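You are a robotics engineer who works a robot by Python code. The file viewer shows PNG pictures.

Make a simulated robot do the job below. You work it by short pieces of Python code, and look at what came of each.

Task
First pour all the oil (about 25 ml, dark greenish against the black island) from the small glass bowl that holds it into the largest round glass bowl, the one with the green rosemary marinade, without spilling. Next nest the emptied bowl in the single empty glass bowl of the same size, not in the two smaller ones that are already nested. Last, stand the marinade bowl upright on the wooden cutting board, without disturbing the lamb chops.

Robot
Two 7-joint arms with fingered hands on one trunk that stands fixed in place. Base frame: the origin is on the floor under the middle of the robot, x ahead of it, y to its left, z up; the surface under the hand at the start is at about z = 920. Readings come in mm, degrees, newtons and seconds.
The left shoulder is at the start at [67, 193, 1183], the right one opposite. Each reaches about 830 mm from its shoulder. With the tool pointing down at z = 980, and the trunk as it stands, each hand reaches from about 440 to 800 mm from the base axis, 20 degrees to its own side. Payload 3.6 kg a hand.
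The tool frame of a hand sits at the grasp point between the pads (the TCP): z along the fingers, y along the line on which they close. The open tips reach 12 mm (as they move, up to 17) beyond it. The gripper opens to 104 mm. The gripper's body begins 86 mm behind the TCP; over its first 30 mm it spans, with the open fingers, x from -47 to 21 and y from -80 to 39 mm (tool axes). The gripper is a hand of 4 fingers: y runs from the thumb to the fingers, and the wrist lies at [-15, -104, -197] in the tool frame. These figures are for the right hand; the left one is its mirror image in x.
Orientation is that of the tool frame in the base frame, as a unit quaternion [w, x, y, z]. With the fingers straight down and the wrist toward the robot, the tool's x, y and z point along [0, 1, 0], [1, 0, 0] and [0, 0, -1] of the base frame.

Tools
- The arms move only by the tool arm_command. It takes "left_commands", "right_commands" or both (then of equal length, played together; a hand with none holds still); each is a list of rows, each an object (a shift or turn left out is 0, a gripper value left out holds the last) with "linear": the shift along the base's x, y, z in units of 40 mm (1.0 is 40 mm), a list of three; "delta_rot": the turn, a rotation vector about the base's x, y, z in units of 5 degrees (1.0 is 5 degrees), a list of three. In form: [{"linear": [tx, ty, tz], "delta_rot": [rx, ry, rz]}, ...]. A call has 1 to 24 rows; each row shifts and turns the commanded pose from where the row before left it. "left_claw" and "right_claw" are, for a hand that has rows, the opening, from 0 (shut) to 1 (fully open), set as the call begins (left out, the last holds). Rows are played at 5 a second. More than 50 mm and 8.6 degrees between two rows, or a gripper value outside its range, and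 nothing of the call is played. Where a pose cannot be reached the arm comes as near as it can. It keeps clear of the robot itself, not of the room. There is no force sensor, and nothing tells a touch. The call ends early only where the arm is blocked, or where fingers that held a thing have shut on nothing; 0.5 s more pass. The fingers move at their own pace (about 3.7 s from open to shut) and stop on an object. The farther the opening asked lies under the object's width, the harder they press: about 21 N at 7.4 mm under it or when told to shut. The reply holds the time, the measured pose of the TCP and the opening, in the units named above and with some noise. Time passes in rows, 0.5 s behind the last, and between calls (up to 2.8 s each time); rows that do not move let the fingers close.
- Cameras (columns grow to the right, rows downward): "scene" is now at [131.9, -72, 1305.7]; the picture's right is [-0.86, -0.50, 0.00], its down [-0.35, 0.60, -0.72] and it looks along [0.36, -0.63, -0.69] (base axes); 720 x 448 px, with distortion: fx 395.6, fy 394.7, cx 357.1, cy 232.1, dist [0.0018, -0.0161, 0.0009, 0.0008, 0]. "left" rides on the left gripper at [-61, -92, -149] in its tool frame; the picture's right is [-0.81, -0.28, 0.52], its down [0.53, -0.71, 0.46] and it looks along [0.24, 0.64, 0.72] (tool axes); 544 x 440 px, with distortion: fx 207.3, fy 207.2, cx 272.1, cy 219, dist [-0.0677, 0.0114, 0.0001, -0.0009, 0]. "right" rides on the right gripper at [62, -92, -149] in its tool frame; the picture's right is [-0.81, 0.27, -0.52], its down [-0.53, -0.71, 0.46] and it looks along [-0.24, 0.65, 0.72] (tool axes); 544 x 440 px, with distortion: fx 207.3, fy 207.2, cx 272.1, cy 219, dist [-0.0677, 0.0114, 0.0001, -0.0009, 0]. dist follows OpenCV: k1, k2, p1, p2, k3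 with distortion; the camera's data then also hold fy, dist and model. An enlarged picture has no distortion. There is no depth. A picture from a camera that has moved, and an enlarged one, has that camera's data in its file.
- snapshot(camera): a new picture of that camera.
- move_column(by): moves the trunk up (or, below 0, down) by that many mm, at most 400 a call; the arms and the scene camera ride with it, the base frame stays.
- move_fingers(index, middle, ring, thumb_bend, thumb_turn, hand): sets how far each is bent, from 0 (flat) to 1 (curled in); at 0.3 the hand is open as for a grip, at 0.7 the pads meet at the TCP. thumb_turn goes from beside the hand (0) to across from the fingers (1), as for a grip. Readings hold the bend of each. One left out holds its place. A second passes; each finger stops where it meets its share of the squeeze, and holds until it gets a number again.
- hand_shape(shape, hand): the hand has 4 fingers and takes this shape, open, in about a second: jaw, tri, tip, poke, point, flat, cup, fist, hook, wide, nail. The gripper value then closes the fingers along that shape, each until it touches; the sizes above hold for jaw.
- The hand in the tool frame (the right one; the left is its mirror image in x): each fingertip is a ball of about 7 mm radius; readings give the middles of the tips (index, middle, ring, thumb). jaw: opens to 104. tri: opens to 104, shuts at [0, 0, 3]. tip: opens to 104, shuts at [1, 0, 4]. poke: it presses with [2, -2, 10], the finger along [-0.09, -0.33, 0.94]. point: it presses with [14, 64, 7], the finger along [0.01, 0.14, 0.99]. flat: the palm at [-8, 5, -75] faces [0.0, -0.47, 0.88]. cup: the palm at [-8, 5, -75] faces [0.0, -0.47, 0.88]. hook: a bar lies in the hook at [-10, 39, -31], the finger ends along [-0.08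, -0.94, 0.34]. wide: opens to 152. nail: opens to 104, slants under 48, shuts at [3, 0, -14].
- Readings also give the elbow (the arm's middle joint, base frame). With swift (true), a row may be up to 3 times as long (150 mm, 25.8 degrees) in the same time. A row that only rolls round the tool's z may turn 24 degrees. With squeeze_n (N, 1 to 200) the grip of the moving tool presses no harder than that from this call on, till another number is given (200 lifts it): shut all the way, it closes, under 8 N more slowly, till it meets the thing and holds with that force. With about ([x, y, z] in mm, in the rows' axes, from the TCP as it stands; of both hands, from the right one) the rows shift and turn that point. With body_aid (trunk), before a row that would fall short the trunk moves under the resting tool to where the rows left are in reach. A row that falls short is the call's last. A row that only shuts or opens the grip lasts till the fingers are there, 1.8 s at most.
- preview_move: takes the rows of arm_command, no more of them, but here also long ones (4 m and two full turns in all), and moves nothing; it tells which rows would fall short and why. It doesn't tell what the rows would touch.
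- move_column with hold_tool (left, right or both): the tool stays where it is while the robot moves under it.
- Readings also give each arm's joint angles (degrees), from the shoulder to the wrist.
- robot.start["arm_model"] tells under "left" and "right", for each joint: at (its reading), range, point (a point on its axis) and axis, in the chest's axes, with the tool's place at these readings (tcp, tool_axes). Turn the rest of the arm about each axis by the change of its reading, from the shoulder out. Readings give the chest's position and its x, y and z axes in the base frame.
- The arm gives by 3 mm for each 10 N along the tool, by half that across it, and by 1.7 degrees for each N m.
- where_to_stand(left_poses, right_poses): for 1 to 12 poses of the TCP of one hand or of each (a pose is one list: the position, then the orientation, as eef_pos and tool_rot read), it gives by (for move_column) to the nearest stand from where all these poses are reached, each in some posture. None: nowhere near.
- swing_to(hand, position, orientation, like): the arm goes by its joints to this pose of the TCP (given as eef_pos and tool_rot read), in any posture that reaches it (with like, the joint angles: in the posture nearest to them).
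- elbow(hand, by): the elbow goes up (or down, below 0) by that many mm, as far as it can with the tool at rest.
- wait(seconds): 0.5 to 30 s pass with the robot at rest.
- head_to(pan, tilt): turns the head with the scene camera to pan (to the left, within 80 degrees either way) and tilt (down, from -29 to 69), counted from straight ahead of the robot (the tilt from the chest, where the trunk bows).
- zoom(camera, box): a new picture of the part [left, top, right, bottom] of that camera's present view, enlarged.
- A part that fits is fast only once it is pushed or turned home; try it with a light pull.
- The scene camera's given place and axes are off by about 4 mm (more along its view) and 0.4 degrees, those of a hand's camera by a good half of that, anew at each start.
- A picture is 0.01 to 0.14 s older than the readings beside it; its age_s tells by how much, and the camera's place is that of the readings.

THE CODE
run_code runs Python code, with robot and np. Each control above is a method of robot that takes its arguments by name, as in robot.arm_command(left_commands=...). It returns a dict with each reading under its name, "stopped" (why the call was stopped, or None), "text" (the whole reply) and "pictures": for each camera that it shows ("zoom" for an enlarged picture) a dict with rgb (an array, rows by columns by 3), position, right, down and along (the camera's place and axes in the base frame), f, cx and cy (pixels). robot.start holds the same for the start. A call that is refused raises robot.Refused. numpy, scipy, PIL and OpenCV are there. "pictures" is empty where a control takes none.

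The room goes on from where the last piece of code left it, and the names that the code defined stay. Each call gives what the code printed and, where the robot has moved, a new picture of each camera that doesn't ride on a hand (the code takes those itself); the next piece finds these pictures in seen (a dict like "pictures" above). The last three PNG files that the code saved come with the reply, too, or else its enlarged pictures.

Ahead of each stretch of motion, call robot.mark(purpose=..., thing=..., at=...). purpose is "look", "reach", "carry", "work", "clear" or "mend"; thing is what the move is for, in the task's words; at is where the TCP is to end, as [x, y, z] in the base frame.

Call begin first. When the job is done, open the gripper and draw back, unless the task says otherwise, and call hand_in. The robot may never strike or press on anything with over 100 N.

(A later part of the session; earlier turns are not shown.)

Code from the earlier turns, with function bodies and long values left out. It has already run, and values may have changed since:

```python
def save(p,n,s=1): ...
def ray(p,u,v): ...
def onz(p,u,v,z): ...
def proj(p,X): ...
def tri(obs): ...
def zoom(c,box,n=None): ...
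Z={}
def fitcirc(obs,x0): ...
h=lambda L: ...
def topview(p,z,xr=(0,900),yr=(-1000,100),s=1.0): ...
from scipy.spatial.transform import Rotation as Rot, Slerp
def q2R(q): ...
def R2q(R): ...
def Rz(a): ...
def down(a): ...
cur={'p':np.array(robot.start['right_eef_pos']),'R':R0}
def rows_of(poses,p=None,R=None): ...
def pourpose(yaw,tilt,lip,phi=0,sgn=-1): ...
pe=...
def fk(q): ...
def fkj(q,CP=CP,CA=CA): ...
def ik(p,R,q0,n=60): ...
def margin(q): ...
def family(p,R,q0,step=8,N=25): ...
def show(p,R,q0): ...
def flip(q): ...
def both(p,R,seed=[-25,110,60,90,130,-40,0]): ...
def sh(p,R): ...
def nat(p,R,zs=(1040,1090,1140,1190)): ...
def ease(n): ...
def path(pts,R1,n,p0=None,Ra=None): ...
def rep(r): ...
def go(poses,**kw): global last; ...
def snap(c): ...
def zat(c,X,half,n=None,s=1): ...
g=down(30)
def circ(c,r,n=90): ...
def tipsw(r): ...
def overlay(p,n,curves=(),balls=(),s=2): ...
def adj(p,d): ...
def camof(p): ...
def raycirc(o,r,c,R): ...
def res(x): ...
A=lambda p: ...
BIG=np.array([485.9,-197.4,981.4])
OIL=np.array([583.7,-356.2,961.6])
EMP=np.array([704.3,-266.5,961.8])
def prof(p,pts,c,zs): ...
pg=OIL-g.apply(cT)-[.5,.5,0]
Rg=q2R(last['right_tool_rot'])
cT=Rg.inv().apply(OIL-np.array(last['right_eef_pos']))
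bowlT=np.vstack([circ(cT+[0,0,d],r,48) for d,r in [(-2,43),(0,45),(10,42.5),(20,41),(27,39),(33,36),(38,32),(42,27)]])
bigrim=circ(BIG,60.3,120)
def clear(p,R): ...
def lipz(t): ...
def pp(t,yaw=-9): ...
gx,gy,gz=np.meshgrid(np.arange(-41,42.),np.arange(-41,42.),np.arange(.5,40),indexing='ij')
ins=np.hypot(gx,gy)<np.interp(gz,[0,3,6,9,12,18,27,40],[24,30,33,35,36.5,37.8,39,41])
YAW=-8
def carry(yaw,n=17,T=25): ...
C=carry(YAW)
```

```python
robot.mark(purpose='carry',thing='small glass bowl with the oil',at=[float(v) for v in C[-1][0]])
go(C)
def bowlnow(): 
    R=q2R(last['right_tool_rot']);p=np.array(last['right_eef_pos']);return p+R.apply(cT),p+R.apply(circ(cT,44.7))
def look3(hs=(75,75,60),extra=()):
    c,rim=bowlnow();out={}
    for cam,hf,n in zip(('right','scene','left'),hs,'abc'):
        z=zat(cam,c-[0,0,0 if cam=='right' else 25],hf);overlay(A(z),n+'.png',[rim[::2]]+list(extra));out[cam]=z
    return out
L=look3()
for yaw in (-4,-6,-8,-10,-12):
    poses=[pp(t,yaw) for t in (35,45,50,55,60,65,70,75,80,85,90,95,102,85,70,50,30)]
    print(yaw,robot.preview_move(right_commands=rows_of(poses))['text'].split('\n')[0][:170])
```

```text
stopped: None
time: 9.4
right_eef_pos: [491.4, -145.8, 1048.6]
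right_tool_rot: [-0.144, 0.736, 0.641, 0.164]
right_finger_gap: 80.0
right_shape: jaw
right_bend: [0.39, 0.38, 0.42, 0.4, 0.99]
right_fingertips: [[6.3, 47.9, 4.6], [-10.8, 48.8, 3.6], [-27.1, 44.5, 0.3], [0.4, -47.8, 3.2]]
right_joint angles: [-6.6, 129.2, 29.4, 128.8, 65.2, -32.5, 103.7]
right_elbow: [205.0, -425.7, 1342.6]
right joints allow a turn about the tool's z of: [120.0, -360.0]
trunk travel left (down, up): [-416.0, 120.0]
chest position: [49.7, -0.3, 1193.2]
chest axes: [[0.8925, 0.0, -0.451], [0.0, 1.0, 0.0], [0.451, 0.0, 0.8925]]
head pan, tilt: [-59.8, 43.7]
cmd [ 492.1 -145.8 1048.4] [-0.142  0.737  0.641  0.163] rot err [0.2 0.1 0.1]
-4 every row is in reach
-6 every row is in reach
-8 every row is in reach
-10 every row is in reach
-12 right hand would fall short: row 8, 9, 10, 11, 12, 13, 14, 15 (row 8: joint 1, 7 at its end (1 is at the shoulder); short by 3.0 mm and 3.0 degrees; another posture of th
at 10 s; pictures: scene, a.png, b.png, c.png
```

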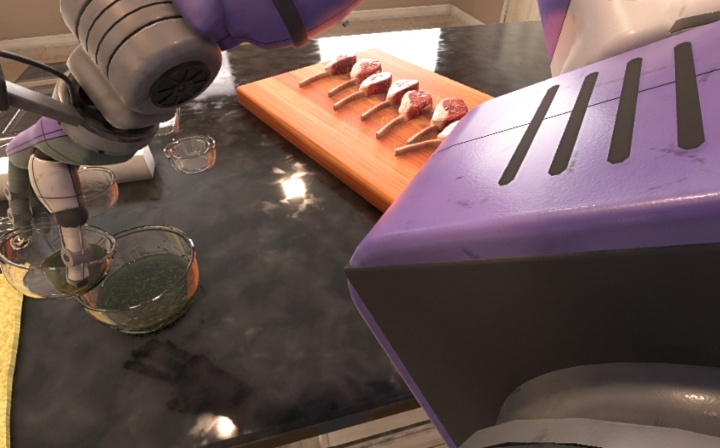

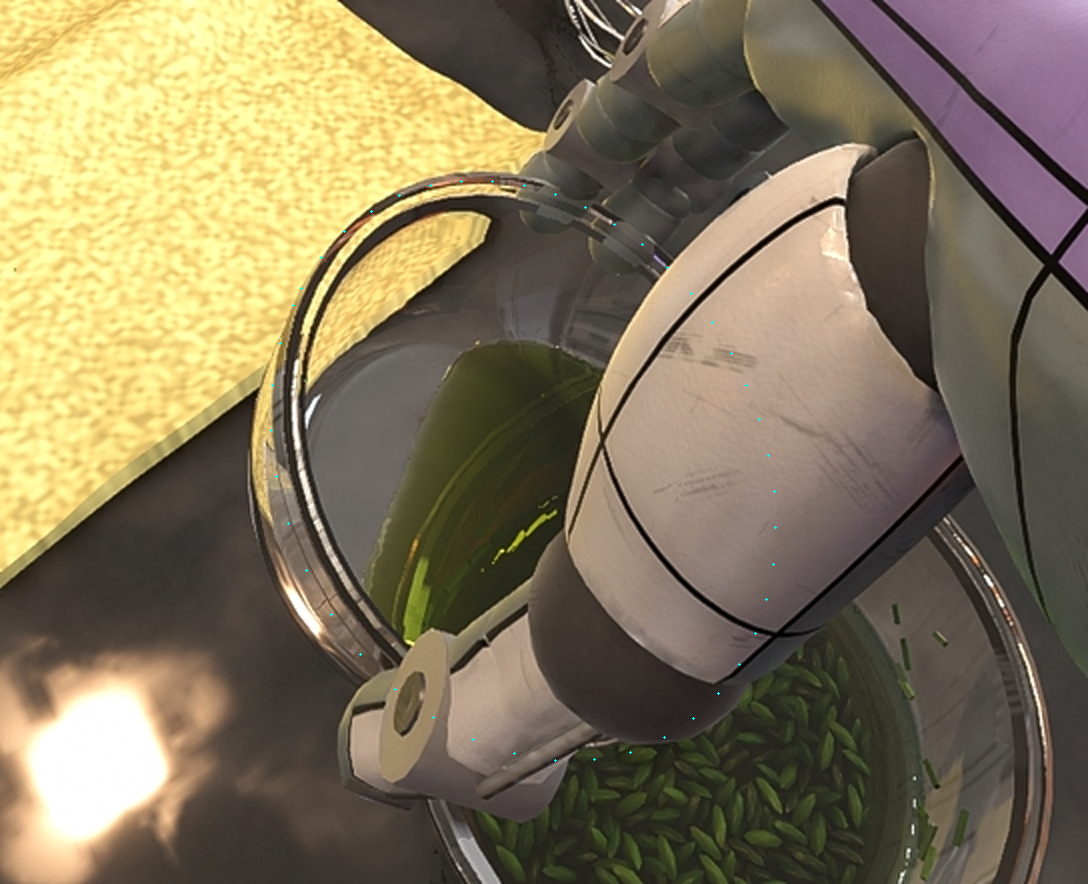

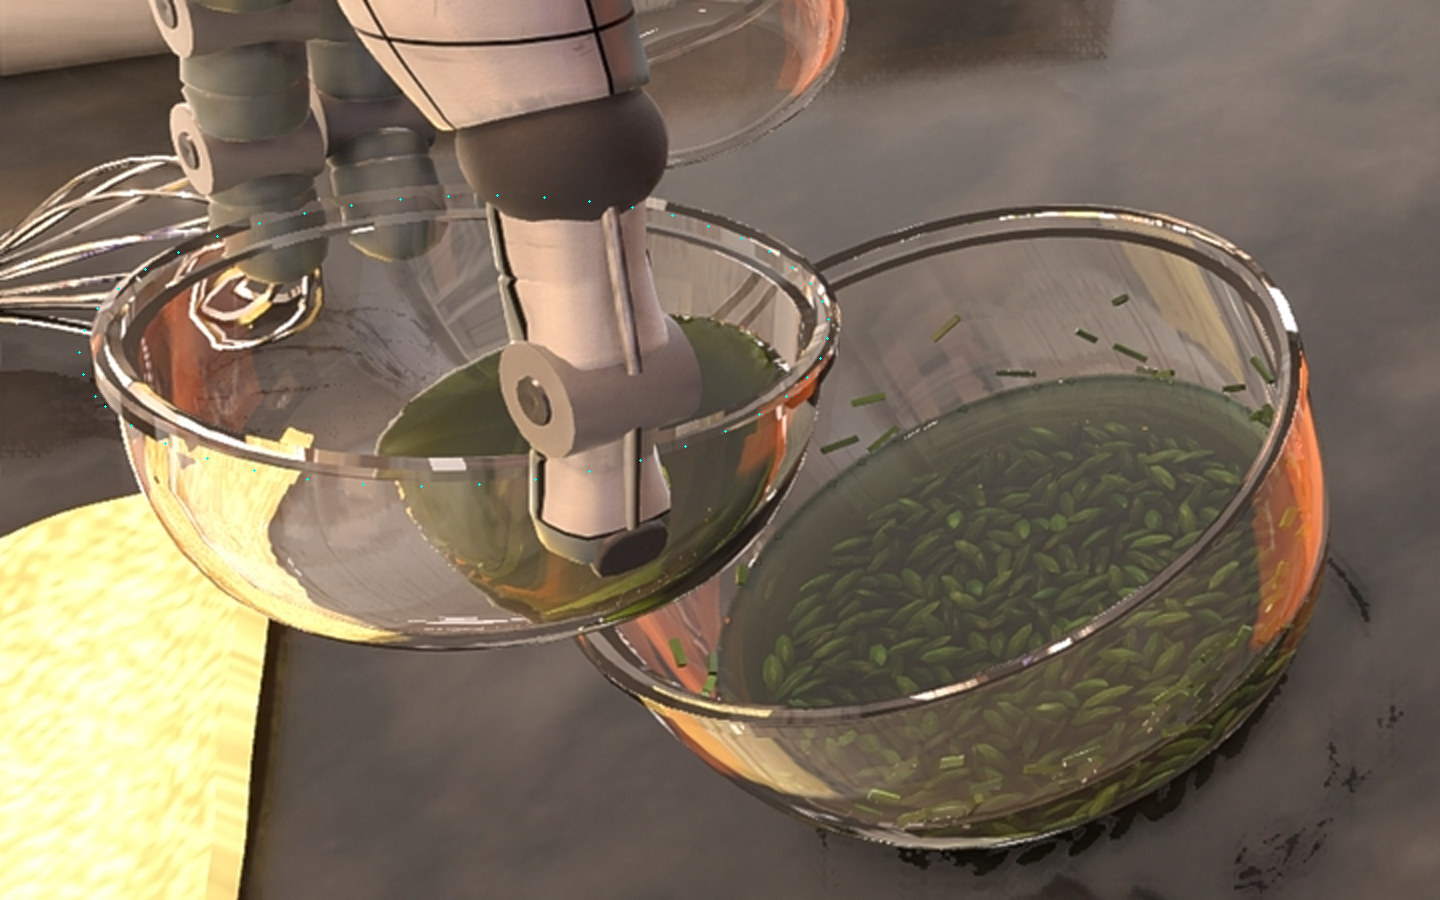

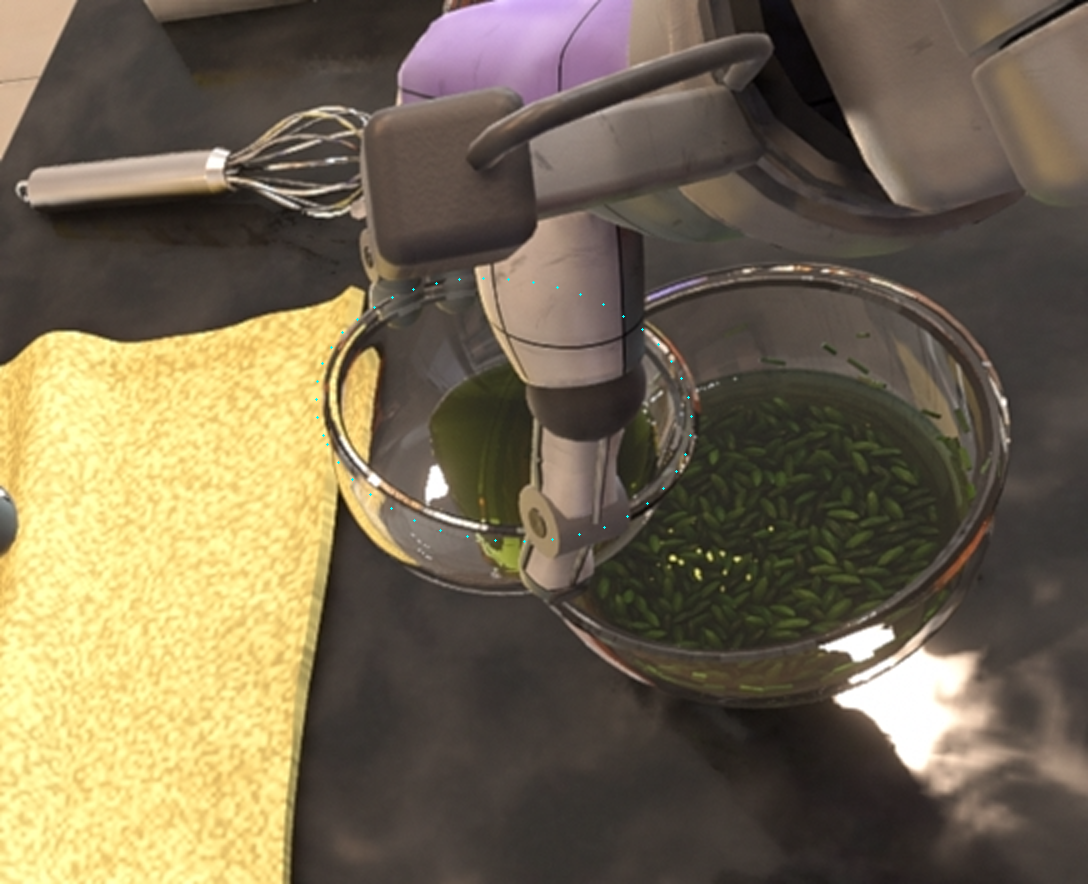

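```python
ts=[28,33,38,42]+list(np.linspace(45,80,15))+[83.5,87,90.5,93.5,95]
poses=[pp(t,np.interp(t,[25,45],[-8,-7])) for t in ts]
pv=robot.preview_move(right_commands=rows_of(poses))['text'];print(pv)
assert pv.startswith('every row')
robot.mark(purpose='work',thing='oil into the marinade bowl',at=[float(v) for v in poses[-1][0]])
go(poses)
L=look3()
```

```text
every row is in reach
right fingertips at the last pose, as now bent (base frame): [[533.0, -196.0, 1058.0], [534.0, -195.0, 1042.0], [530.0, -197.0, 1025.0], [438.0, -185.0, 1053.0]]
stopped: None
time: 15.1
right_eef_pos: [485.0, -193.2, 1052.3]
right_tool_rot: [-0.489, 0.508, 0.447, 0.55]
right_finger_gap: 81.4
right_shape: jaw
right_bend: [0.39, 0.38, 0.42, 0.39, 0.99]
right_fingertips: [[6.3, 47.9, 4.6], [-10.8, 48.8, 3.6], [-26.9, 43.4, -0.1], [0.4, -47.8, 3.2]]
right_joint angles: [-35.6, 106.1, 24.0, 113.2, 69.3, 43.2, 101.7]
right_elbow: [167.8, -490.6, 1207.2]
right joints allow a turn about the tool's z of: [50.0, -100.0]
trunk travel left (down, up): [-416.0, 120.0]
chest position: [49.6, -0.4, 1193.2]
chest axes: [[0.8925, 0.0, -0.451], [0.0, 1.0, 0.0001], [0.451, -0.0001, 0.8925]]
head pan, tilt: [-59.8, 43.7]
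cmd [ 485.4 -193.4 1051. ] [-0.489  0.506  0.448  0.552] rot err [-0.2  0.3  0. ]
at 17 s; pictures: scene, a.png, b.png, c.png
```

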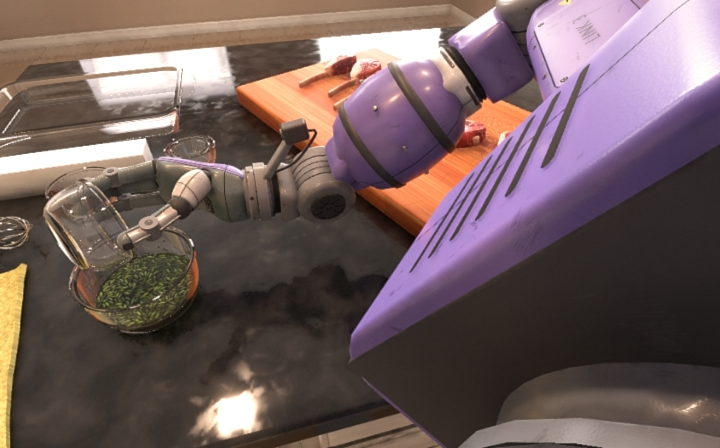

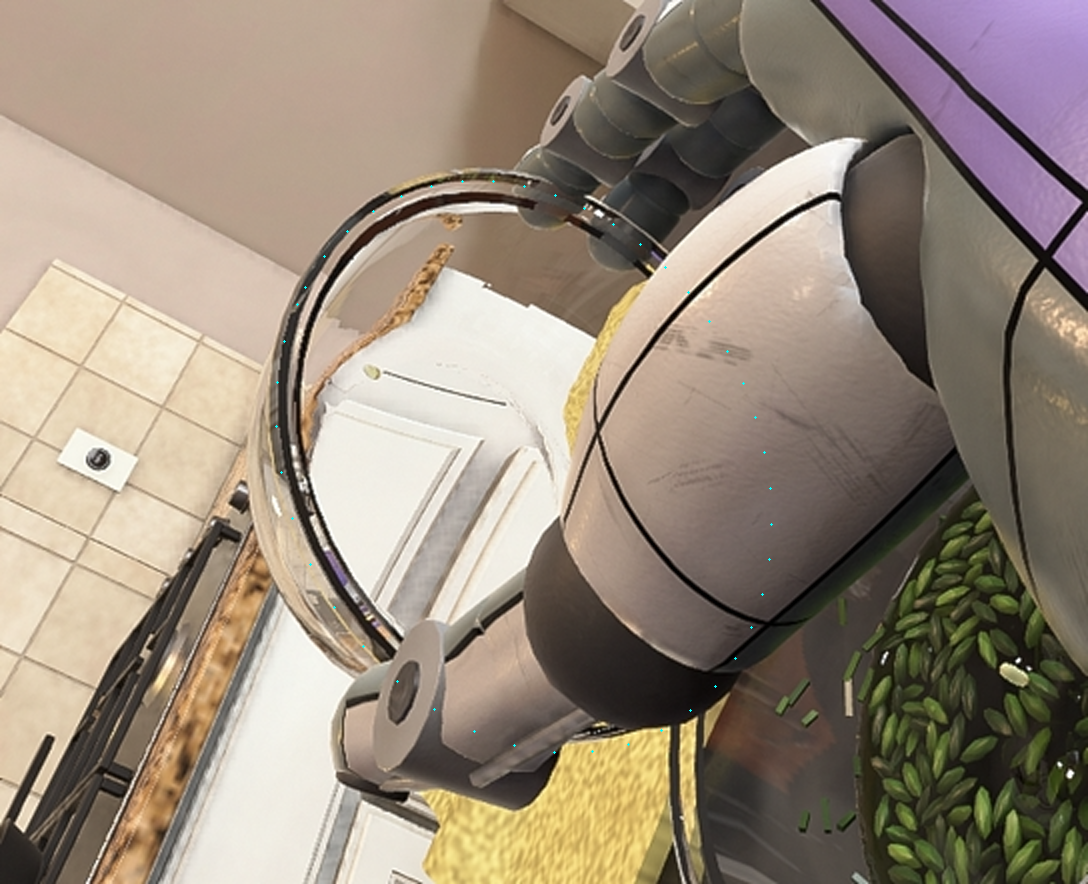

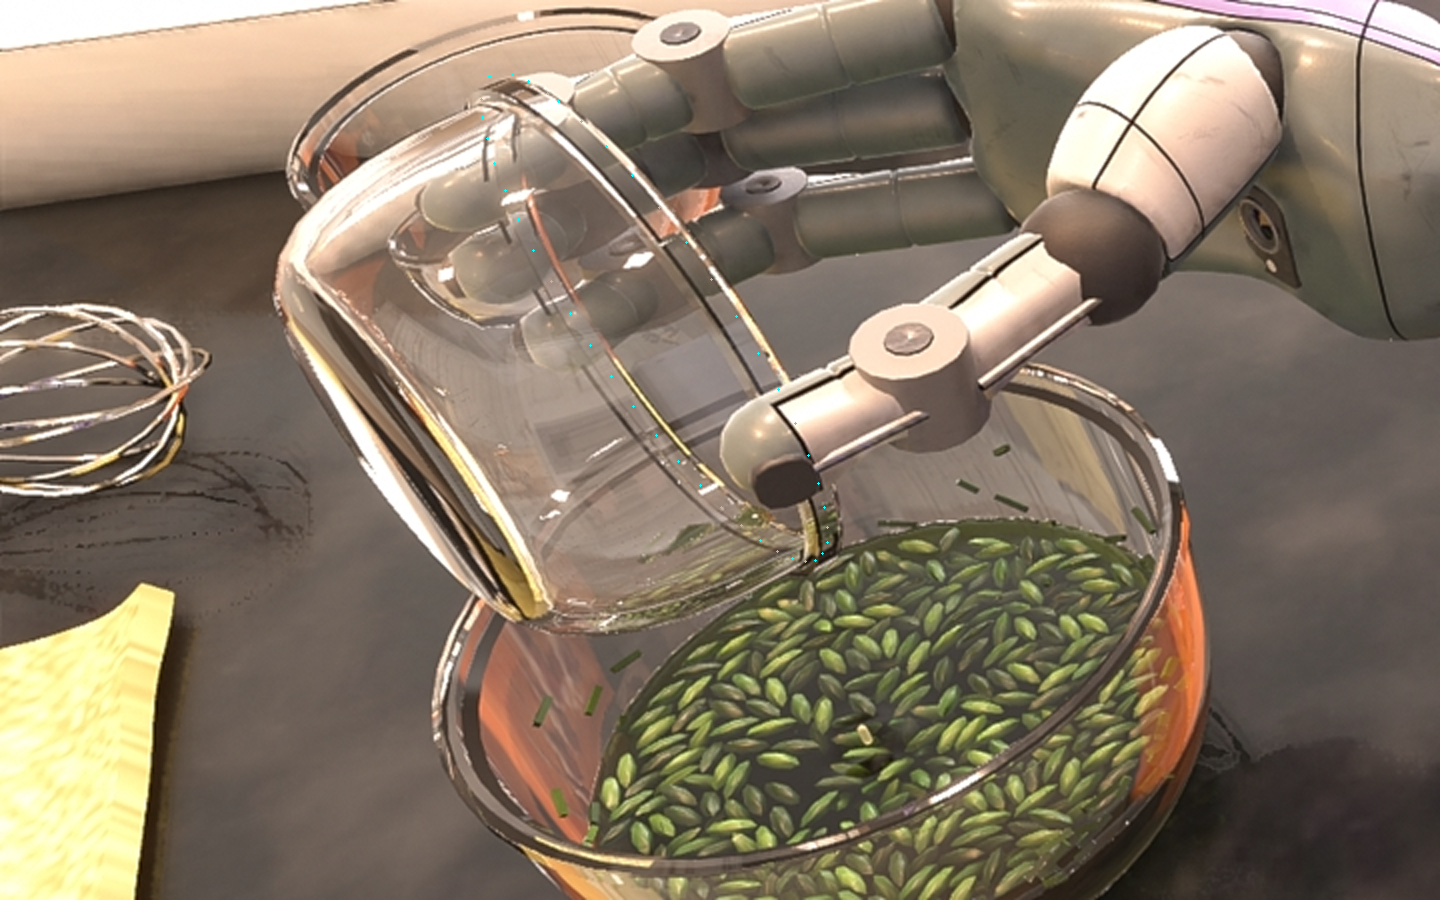

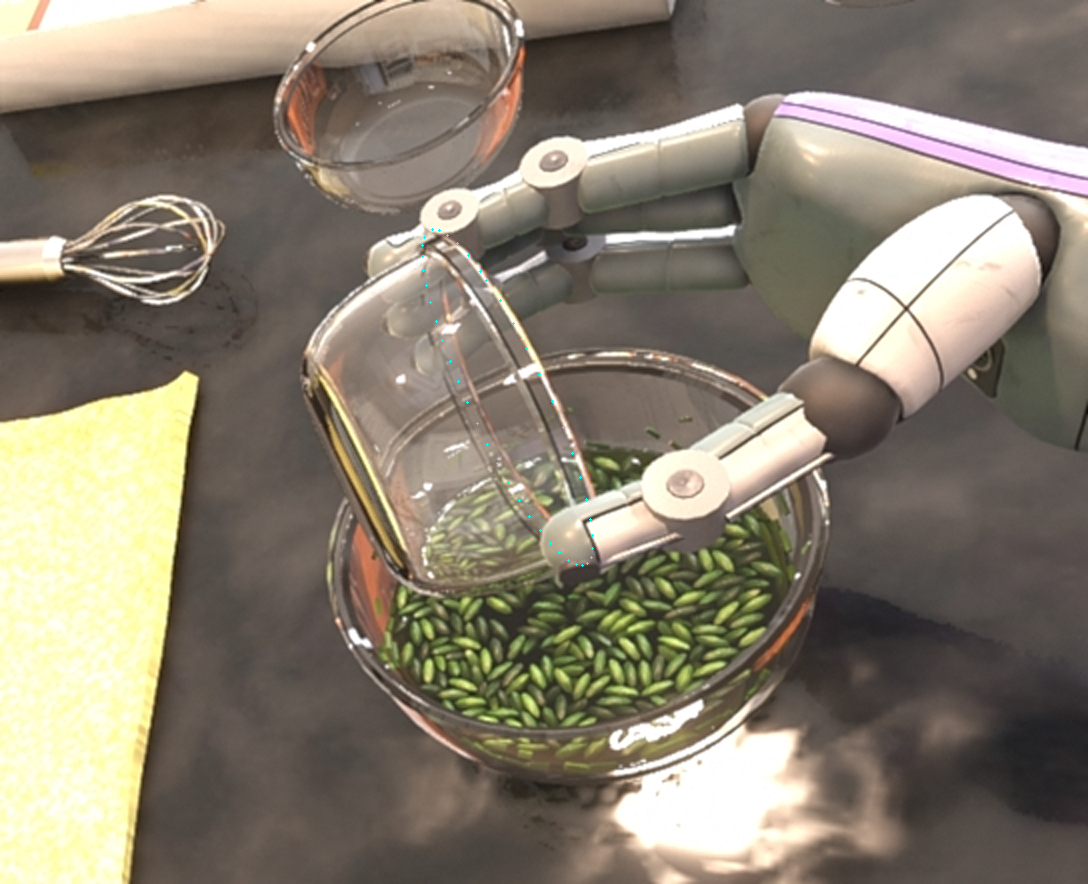

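```python
last=robot.wait(seconds=2.5)
lip=np.array([BIG[0],BIG[1]+6,995])
zat('scene',lip,38,'a.png',2);zat('left',lip,36,'b.png',2)
g2=down(30)
def back(n1=10,n2=13):
    out=[pp(95-55*s,-7) for s in (np.arange(1,n1+1)/n1)**1.25]
    p0,Ra=out[-1];pn=EMP+[0,0,58]-g2.apply(cT)
    sl=Slerp([0,1],Rot.concatenate([Ra,g2]))
    ps=path([pn+[0,0,45],pn],g2,n2,p0,Ra)
    for i,(p,_) in enumerate(ps):
        u=(i+1)/n2;out.append((p,sl(1-(1-u)**1.6)))
    return out
B=back()
for (p,R),row in zip(B,rows_of(B)): print(p.round(),clear(p,R),'cam',(p+R.apply([62,-92,-149])).round(),round(np.linalg.norm(row['linear'])*40),round(np.linalg.norm(row['delta_rot'])*5,1))
print(robot.preview_move(right_commands=rows_of(B+[(B[-1][0]-[0,0,40],g2)]))['text'])
```

```text
[ 486. -191. 1050.] (33.5, 1000.0, array([ 359., -373., 1028.])) cam [ 376. -329. 1107.] 3 3.1
[ 486. -187. 1048.] (30.3, 998.9, array([ 359., -370., 1041.])) cam [ 377. -321. 1116.] 4 4.3
[ 487. -183. 1047.] (27.1, 998.6, array([ 359., -366., 1057.])) cam [ 378. -311. 1128.] 4 4.9
[ 487. -179. 1046.] (23.3, 997.8, array([ 360., -360., 1074.])) cam [ 380. -298. 1139.] 5 5.3
[ 488. -174. 1046.] (20.9, 996.6, array([ 361., -352., 1093.])) cam [ 382. -284. 1151.] 5 5.6
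[ 488. -169. 1046.] (19.1, 996.2, array([ 362., -341., 1113.])) cam [ 384. -268. 1163.] 5 5.9
[ 489. -165. 1046.] (17.0, 995.4, array([ 364., -328., 1132.])) cam [ 386. -250. 1175.] 5 6.2
[ 489. -160. 1047.] (16.8, 996.0, array([ 366., -313., 1152.])) cam [ 388. -231. 1186.] 5 6.4
[ 490. -156. 1048.] (17.0, 996.3, array([ 368., -296., 1171.])) cam [ 391. -210. 1195.] 4 6.6
[ 490. -152. 1048.] (18.0, 997.3, array([ 370., -277., 1190.])) cam [ 393. -189. 1202.] 4 6.8
[ 497. -156. 1049.] (19.4, 998.0, array([ 384., -277., 1198.])) cam [ 400. -187. 1204.] 8 6.5
[ 516. -166. 1050.] (18.9, 999.5, array([ 409., -282., 1207.])) cam [ 419. -191. 1206.] 21 6.2
[ 544. -180. 1051.] (17.7, 1001.4, array([ 441., -292., 1215.])) cam [ 445. -200. 1207.] 31 5.8
[ 575. -197. 1052.] (24.9, 1002.9, array([ 477., -303., 1222.])) cam [ 475. -212. 1208.] 35 5.5
[ 606. -213. 1051.] (43.6, 1003.5, array([ 512., -313., 1227.])) cam [ 505. -224. 1207.] 36 5.1
[ 635. -229. 1049.] (67.2, 1002.8, array([ 544., -323., 1230.])) cam [ 533. -236. 1204.] 33 4.8
[ 660. -241. 1046.] (89.4, 1000.5, array([ 571., -330., 1231.])) cam [ 556. -245. 1200.] 28 4.4
[ 678. -251. 1041.] (106.5, 996.7, array([ 591., -334., 1229.])) cam [ 572. -252. 1194.] 21 4.0
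[ 690. -257. 1035.] (118.1, 992.0, array([ 605., -335., 1226.])) cam [ 583. -255. 1187.] 15 3.5
[ 697. -261. 1029.] (124.3, 986.9, array([ 613., -334., 1222.])) cam [ 589. -257. 1180.] 10 3.0
[ 700. -263. 1023.] (126.5, 982.2, array([ 617., -332., 1218.])) cam [ 591. -257. 1173.] 7 2.5
[ 701. -263. 1019.] (126.9, 978.9, array([ 618., -329., 1216.])) cam [ 591. -256. 1169.] 4 1.8
[ 701. -263. 1018.] (126.9, 977.8, array([ 618., -328., 1215.])) cam [ 590. -255. 1167.] 2 0.9
every row is in reach
right fingertips at the last pose, as now bent (base frame): [[739.0, -234.0, 975.0], [748.0, -248.0, 975.0], [752.0, -265.0, 979.0], [659.0, -287.0, 976.0]]
at 22 s; pictures: scene, a.png, b.png
```

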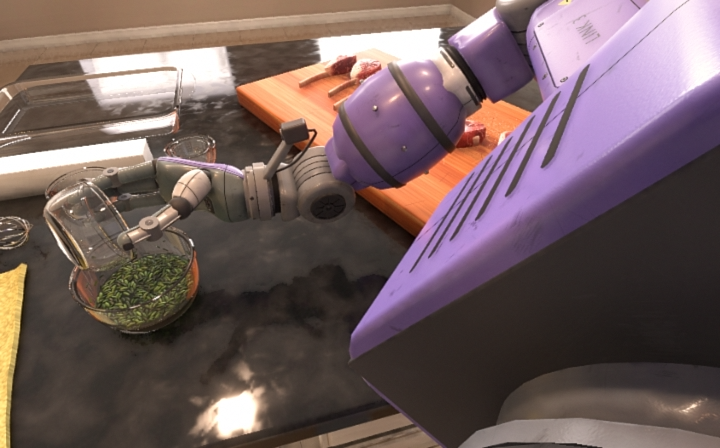

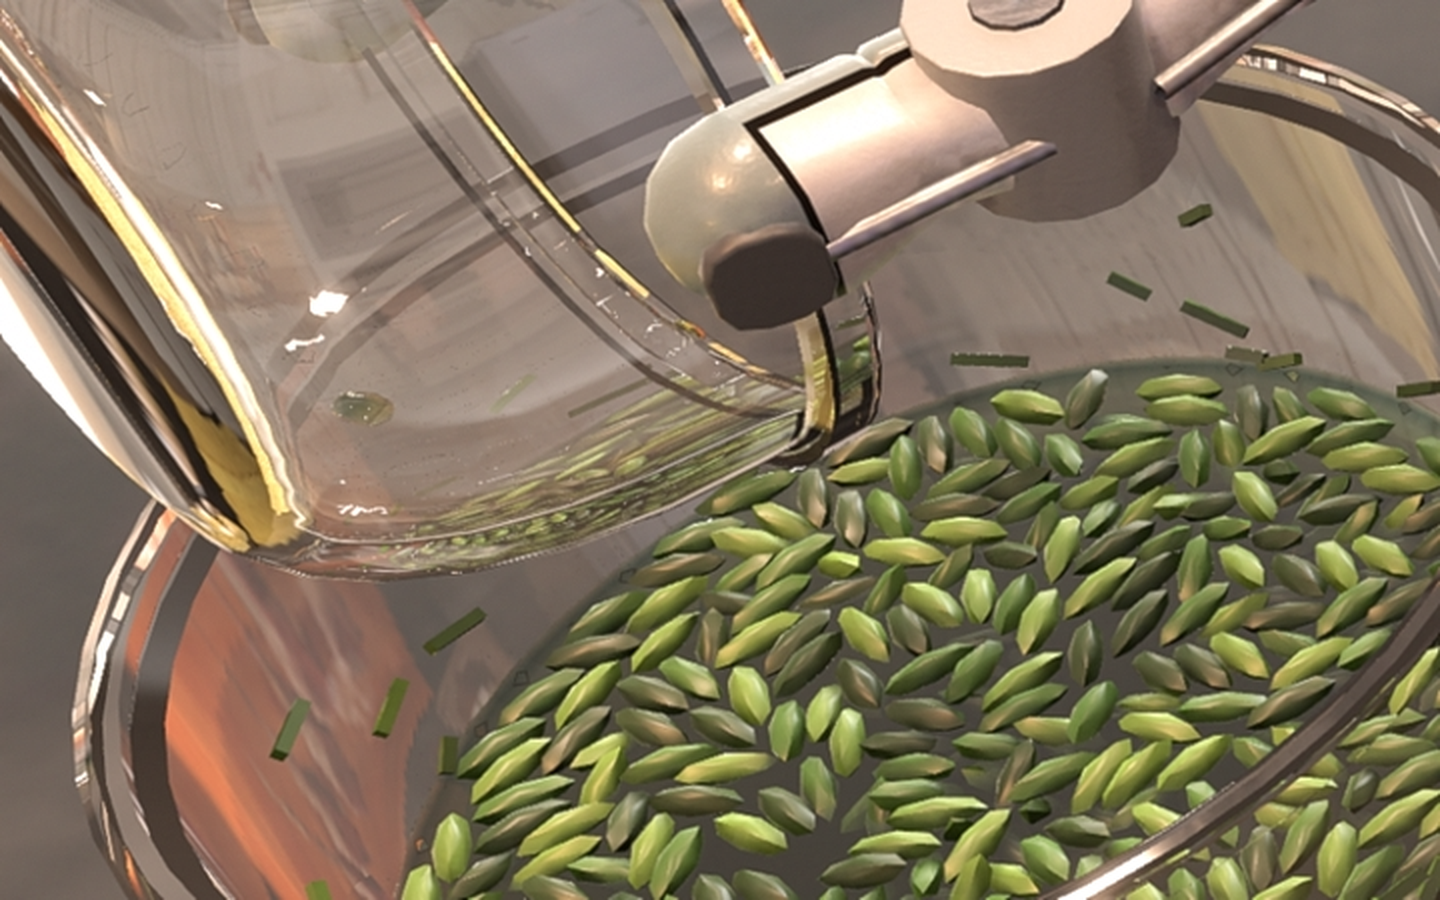

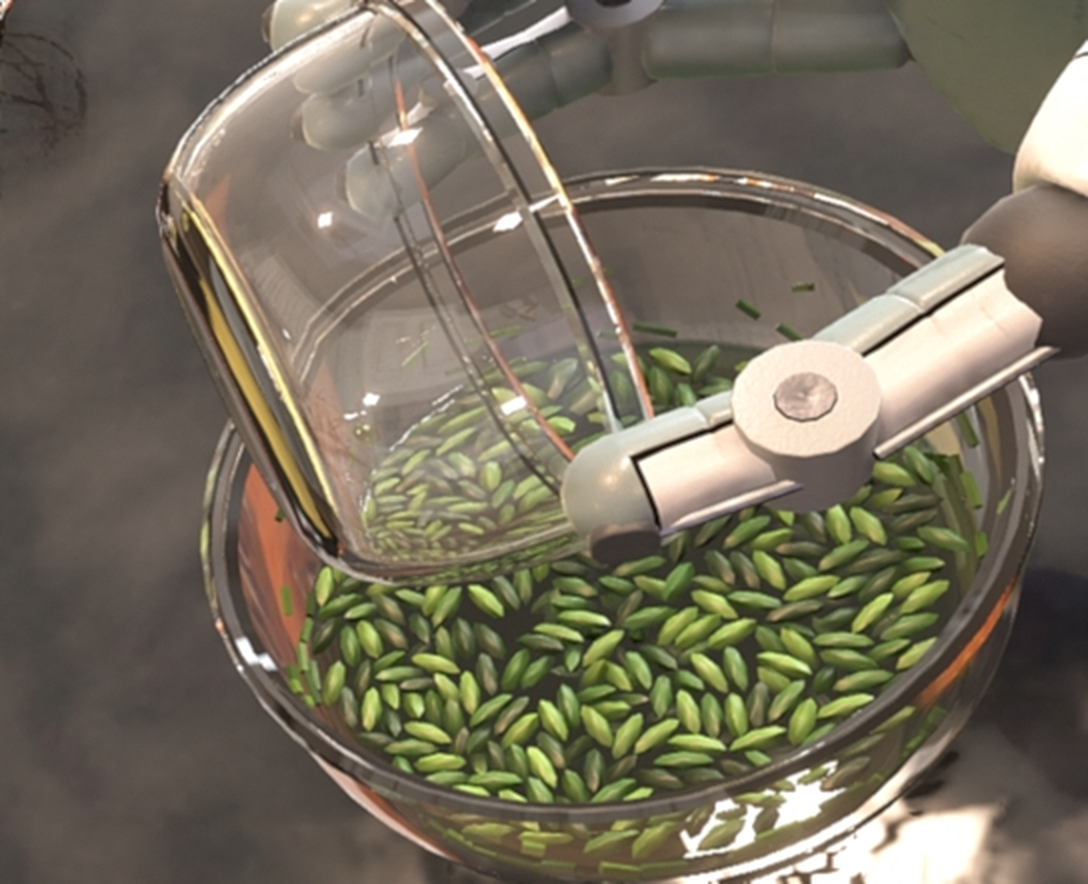

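```python
robot.mark(purpose='carry',thing='emptied bowl into the single empty glass bowl',at=[float(v) for v in EMP+[0,0,21]-g2.apply(cT)])
go(B)
L=look3((80,50,40),[circ(EMP,44.7)])
```

```text
stopped: None
time: 27.1
right_eef_pos: [700.0, -263.3, 1018.7]
right_tool_rot: [0.0, 0.501, 0.866, 0.0]
right_finger_gap: 79.3
right_shape: jaw
right_bend: [0.39, 0.38, 0.42, 0.41, 0.99]
right_fingertips: [[6.2, 47.0, 4.2], [-11.7, 47.9, 3.1], [-26.9, 43.4, -0.1], [0.4, -47.8, 3.2]]
right_joint angles: [-47.6, 144.6, 59.9, 50.5, 128.8, -48.3, -26.6]
right_elbow: [330.1, -354.4, 1240.7]
right joints allow a turn about the tool's z of: [60.0, -10.0]
trunk travel left (down, up): [-416.0, 120.0]
chest position: [49.7, -0.4, 1192.8]
chest axes: [[0.8922, 0.0001, -0.4516], [0.0, 1.0, 0.0001], [0.4516, -0.0001, 0.8922]]
head pan, tilt: [-59.8, 43.7]
cmd [ 700.9 -263.1 1017.7] [-0.     0.5    0.866 -0.   ] rot err [ 0.  -0.  -0.1]
at 28 s; pictures: scene, a.png, b.png, c.png
```

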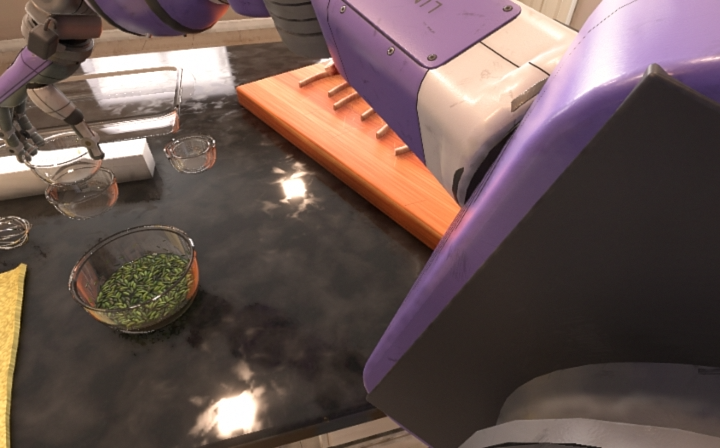

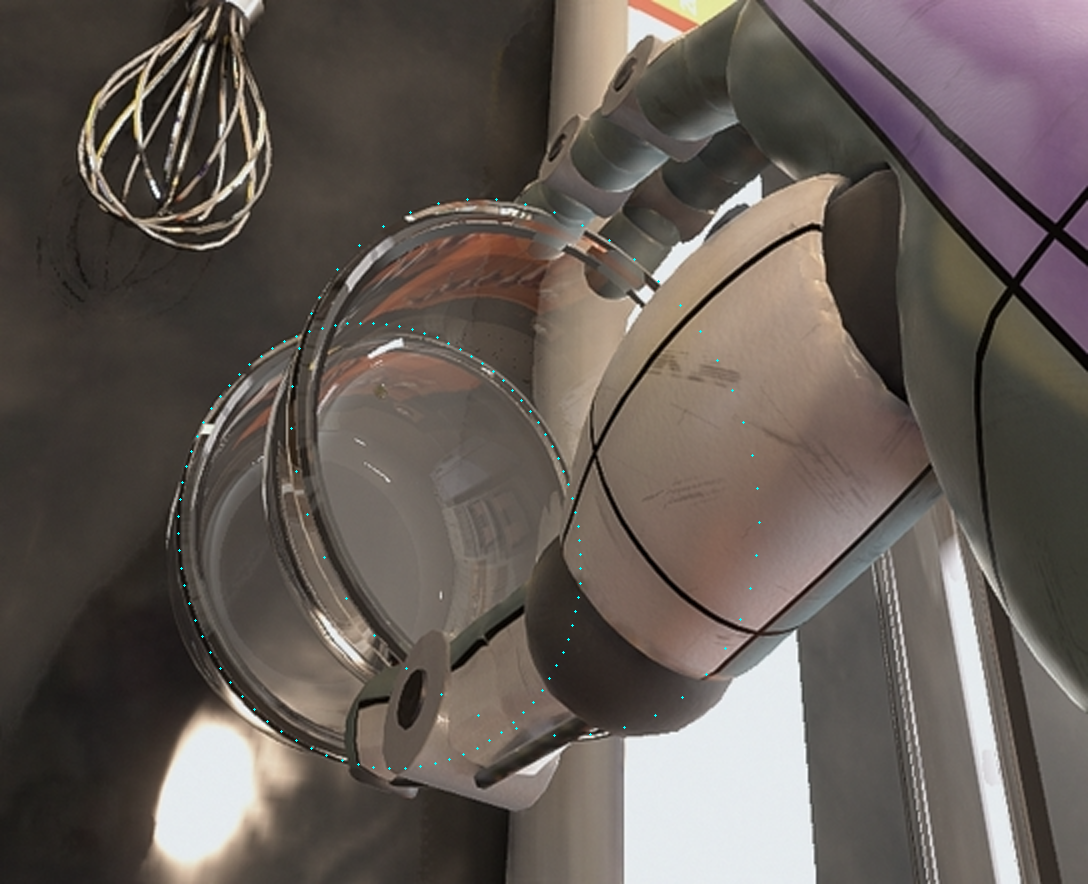

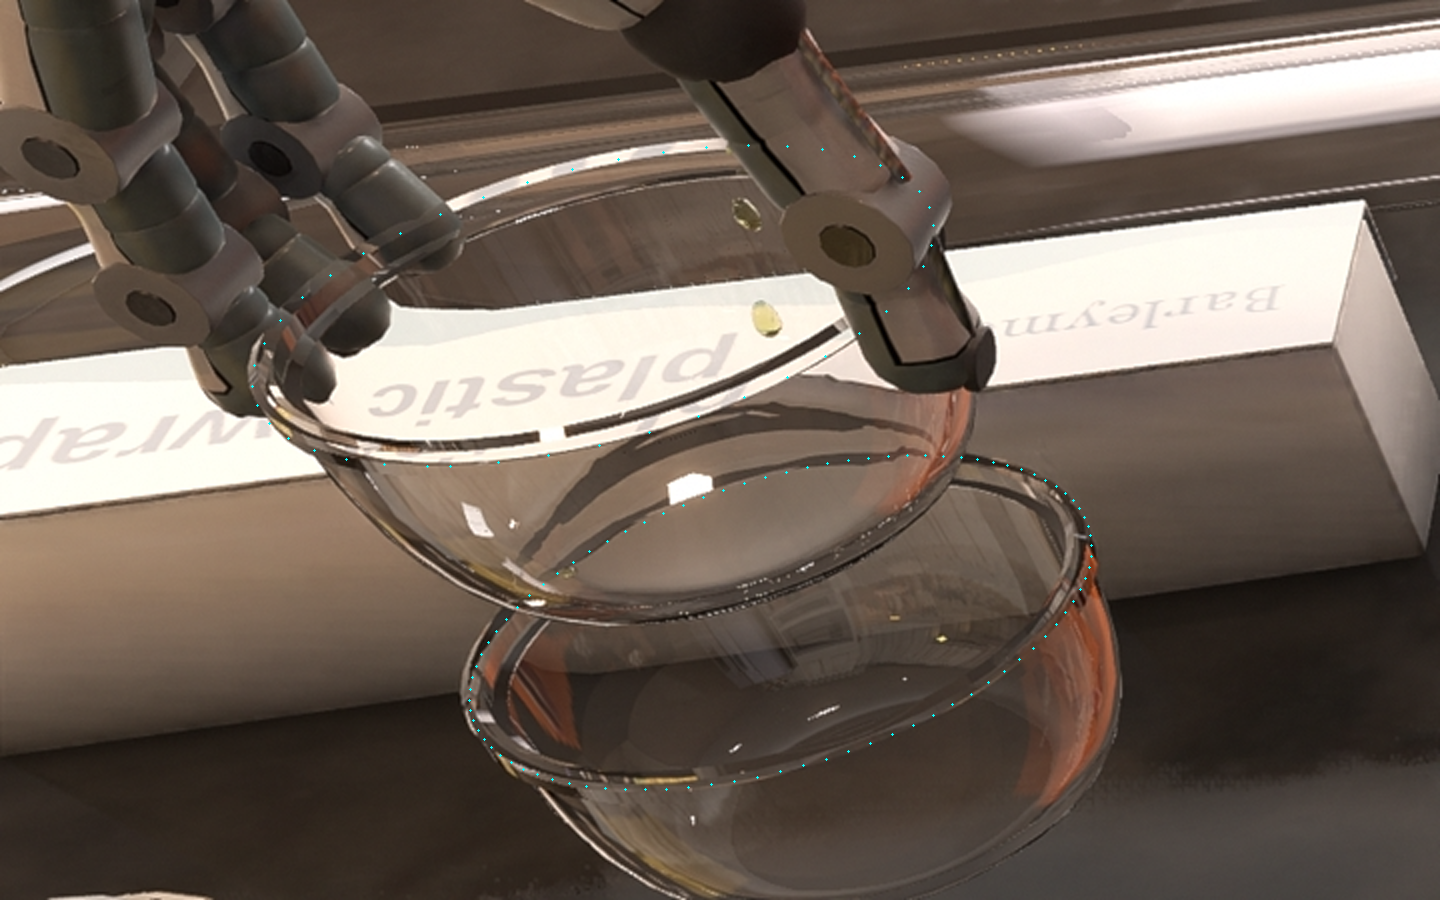

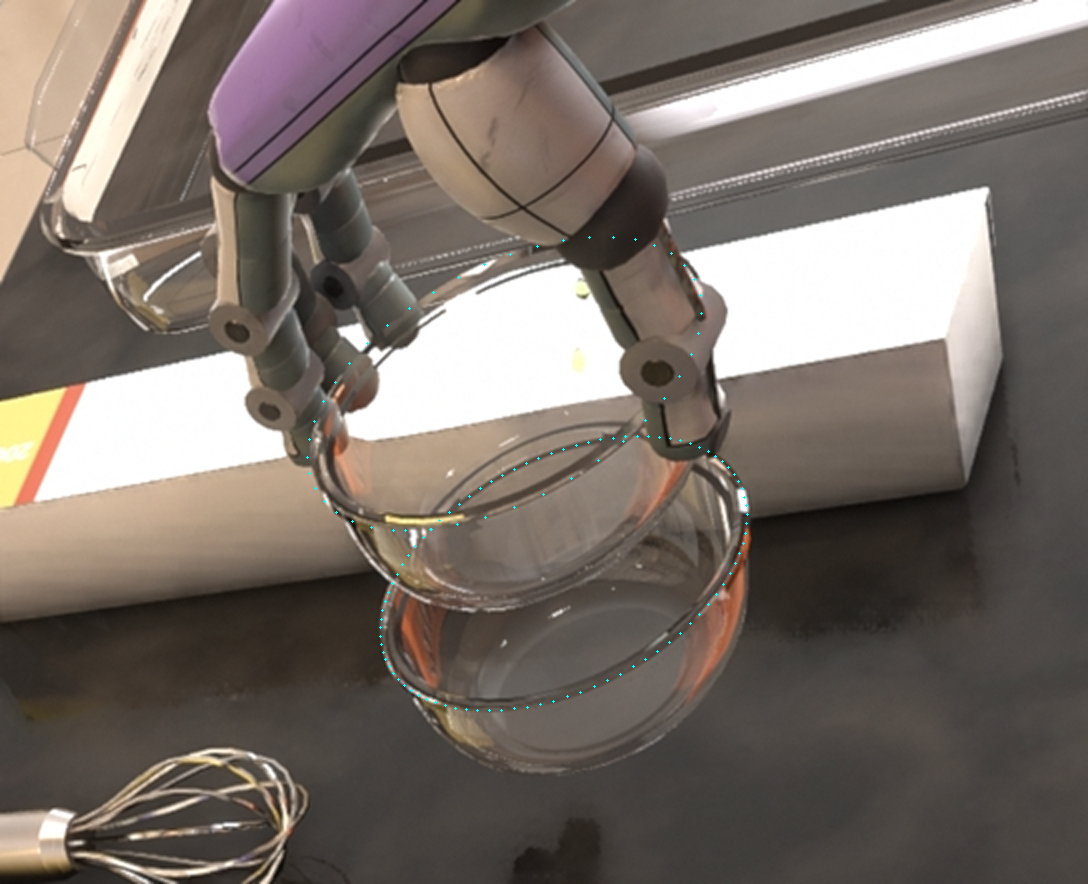

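```python
pn=EMP+[0,0,21.5]-g2.apply(cT)+[.3,0,0]
go(path([pn],g2,7))
L=look3((80,50,40),[circ(EMP,44.7)])
r=robot.snapshot(camera='right');print(r['text'])
```

```text
stopped: None
time: 29.3
right_eef_pos: [700.4, -262.3, 982.3]
right_tool_rot: [0.0, 0.501, 0.866, 0.0]
right_finger_gap: 79.3
right_shape: jaw
right_bend: [0.39, 0.38, 0.42, 0.41, 0.99]
right_fingertips: [[6.2, 47.0, 4.2], [-11.3, 49.2, 4.2], [-28.1, 44.1, 0.6], [0.4, -47.8, 3.2]]
right_joint angles: [-51.3, 144.3, 60.1, 51.2, 128.5, -44.4, -27.4]
right_elbow: [332.5, -356.9, 1221.4]
right joints allow a turn about the tool's z of: [60.0, -10.0]
trunk travel left (down, up): [-416.0, 120.0]
chest position: [49.8, -0.3, 1192.8]
chest axes: [[0.8922, 0.0, -0.4516], [0.0, 1.0, 0.0], [0.4516, 0.0, 0.8922]]
head pan, tilt: [-59.8, 43.7]
cmd [ 701.2 -263.1  981.2] [0.    0.5   0.866 0.   ] rot err [ 0.   0.  -0.1]
taken
at 30 s; pictures: scene, a.png, b.png, c.png
```

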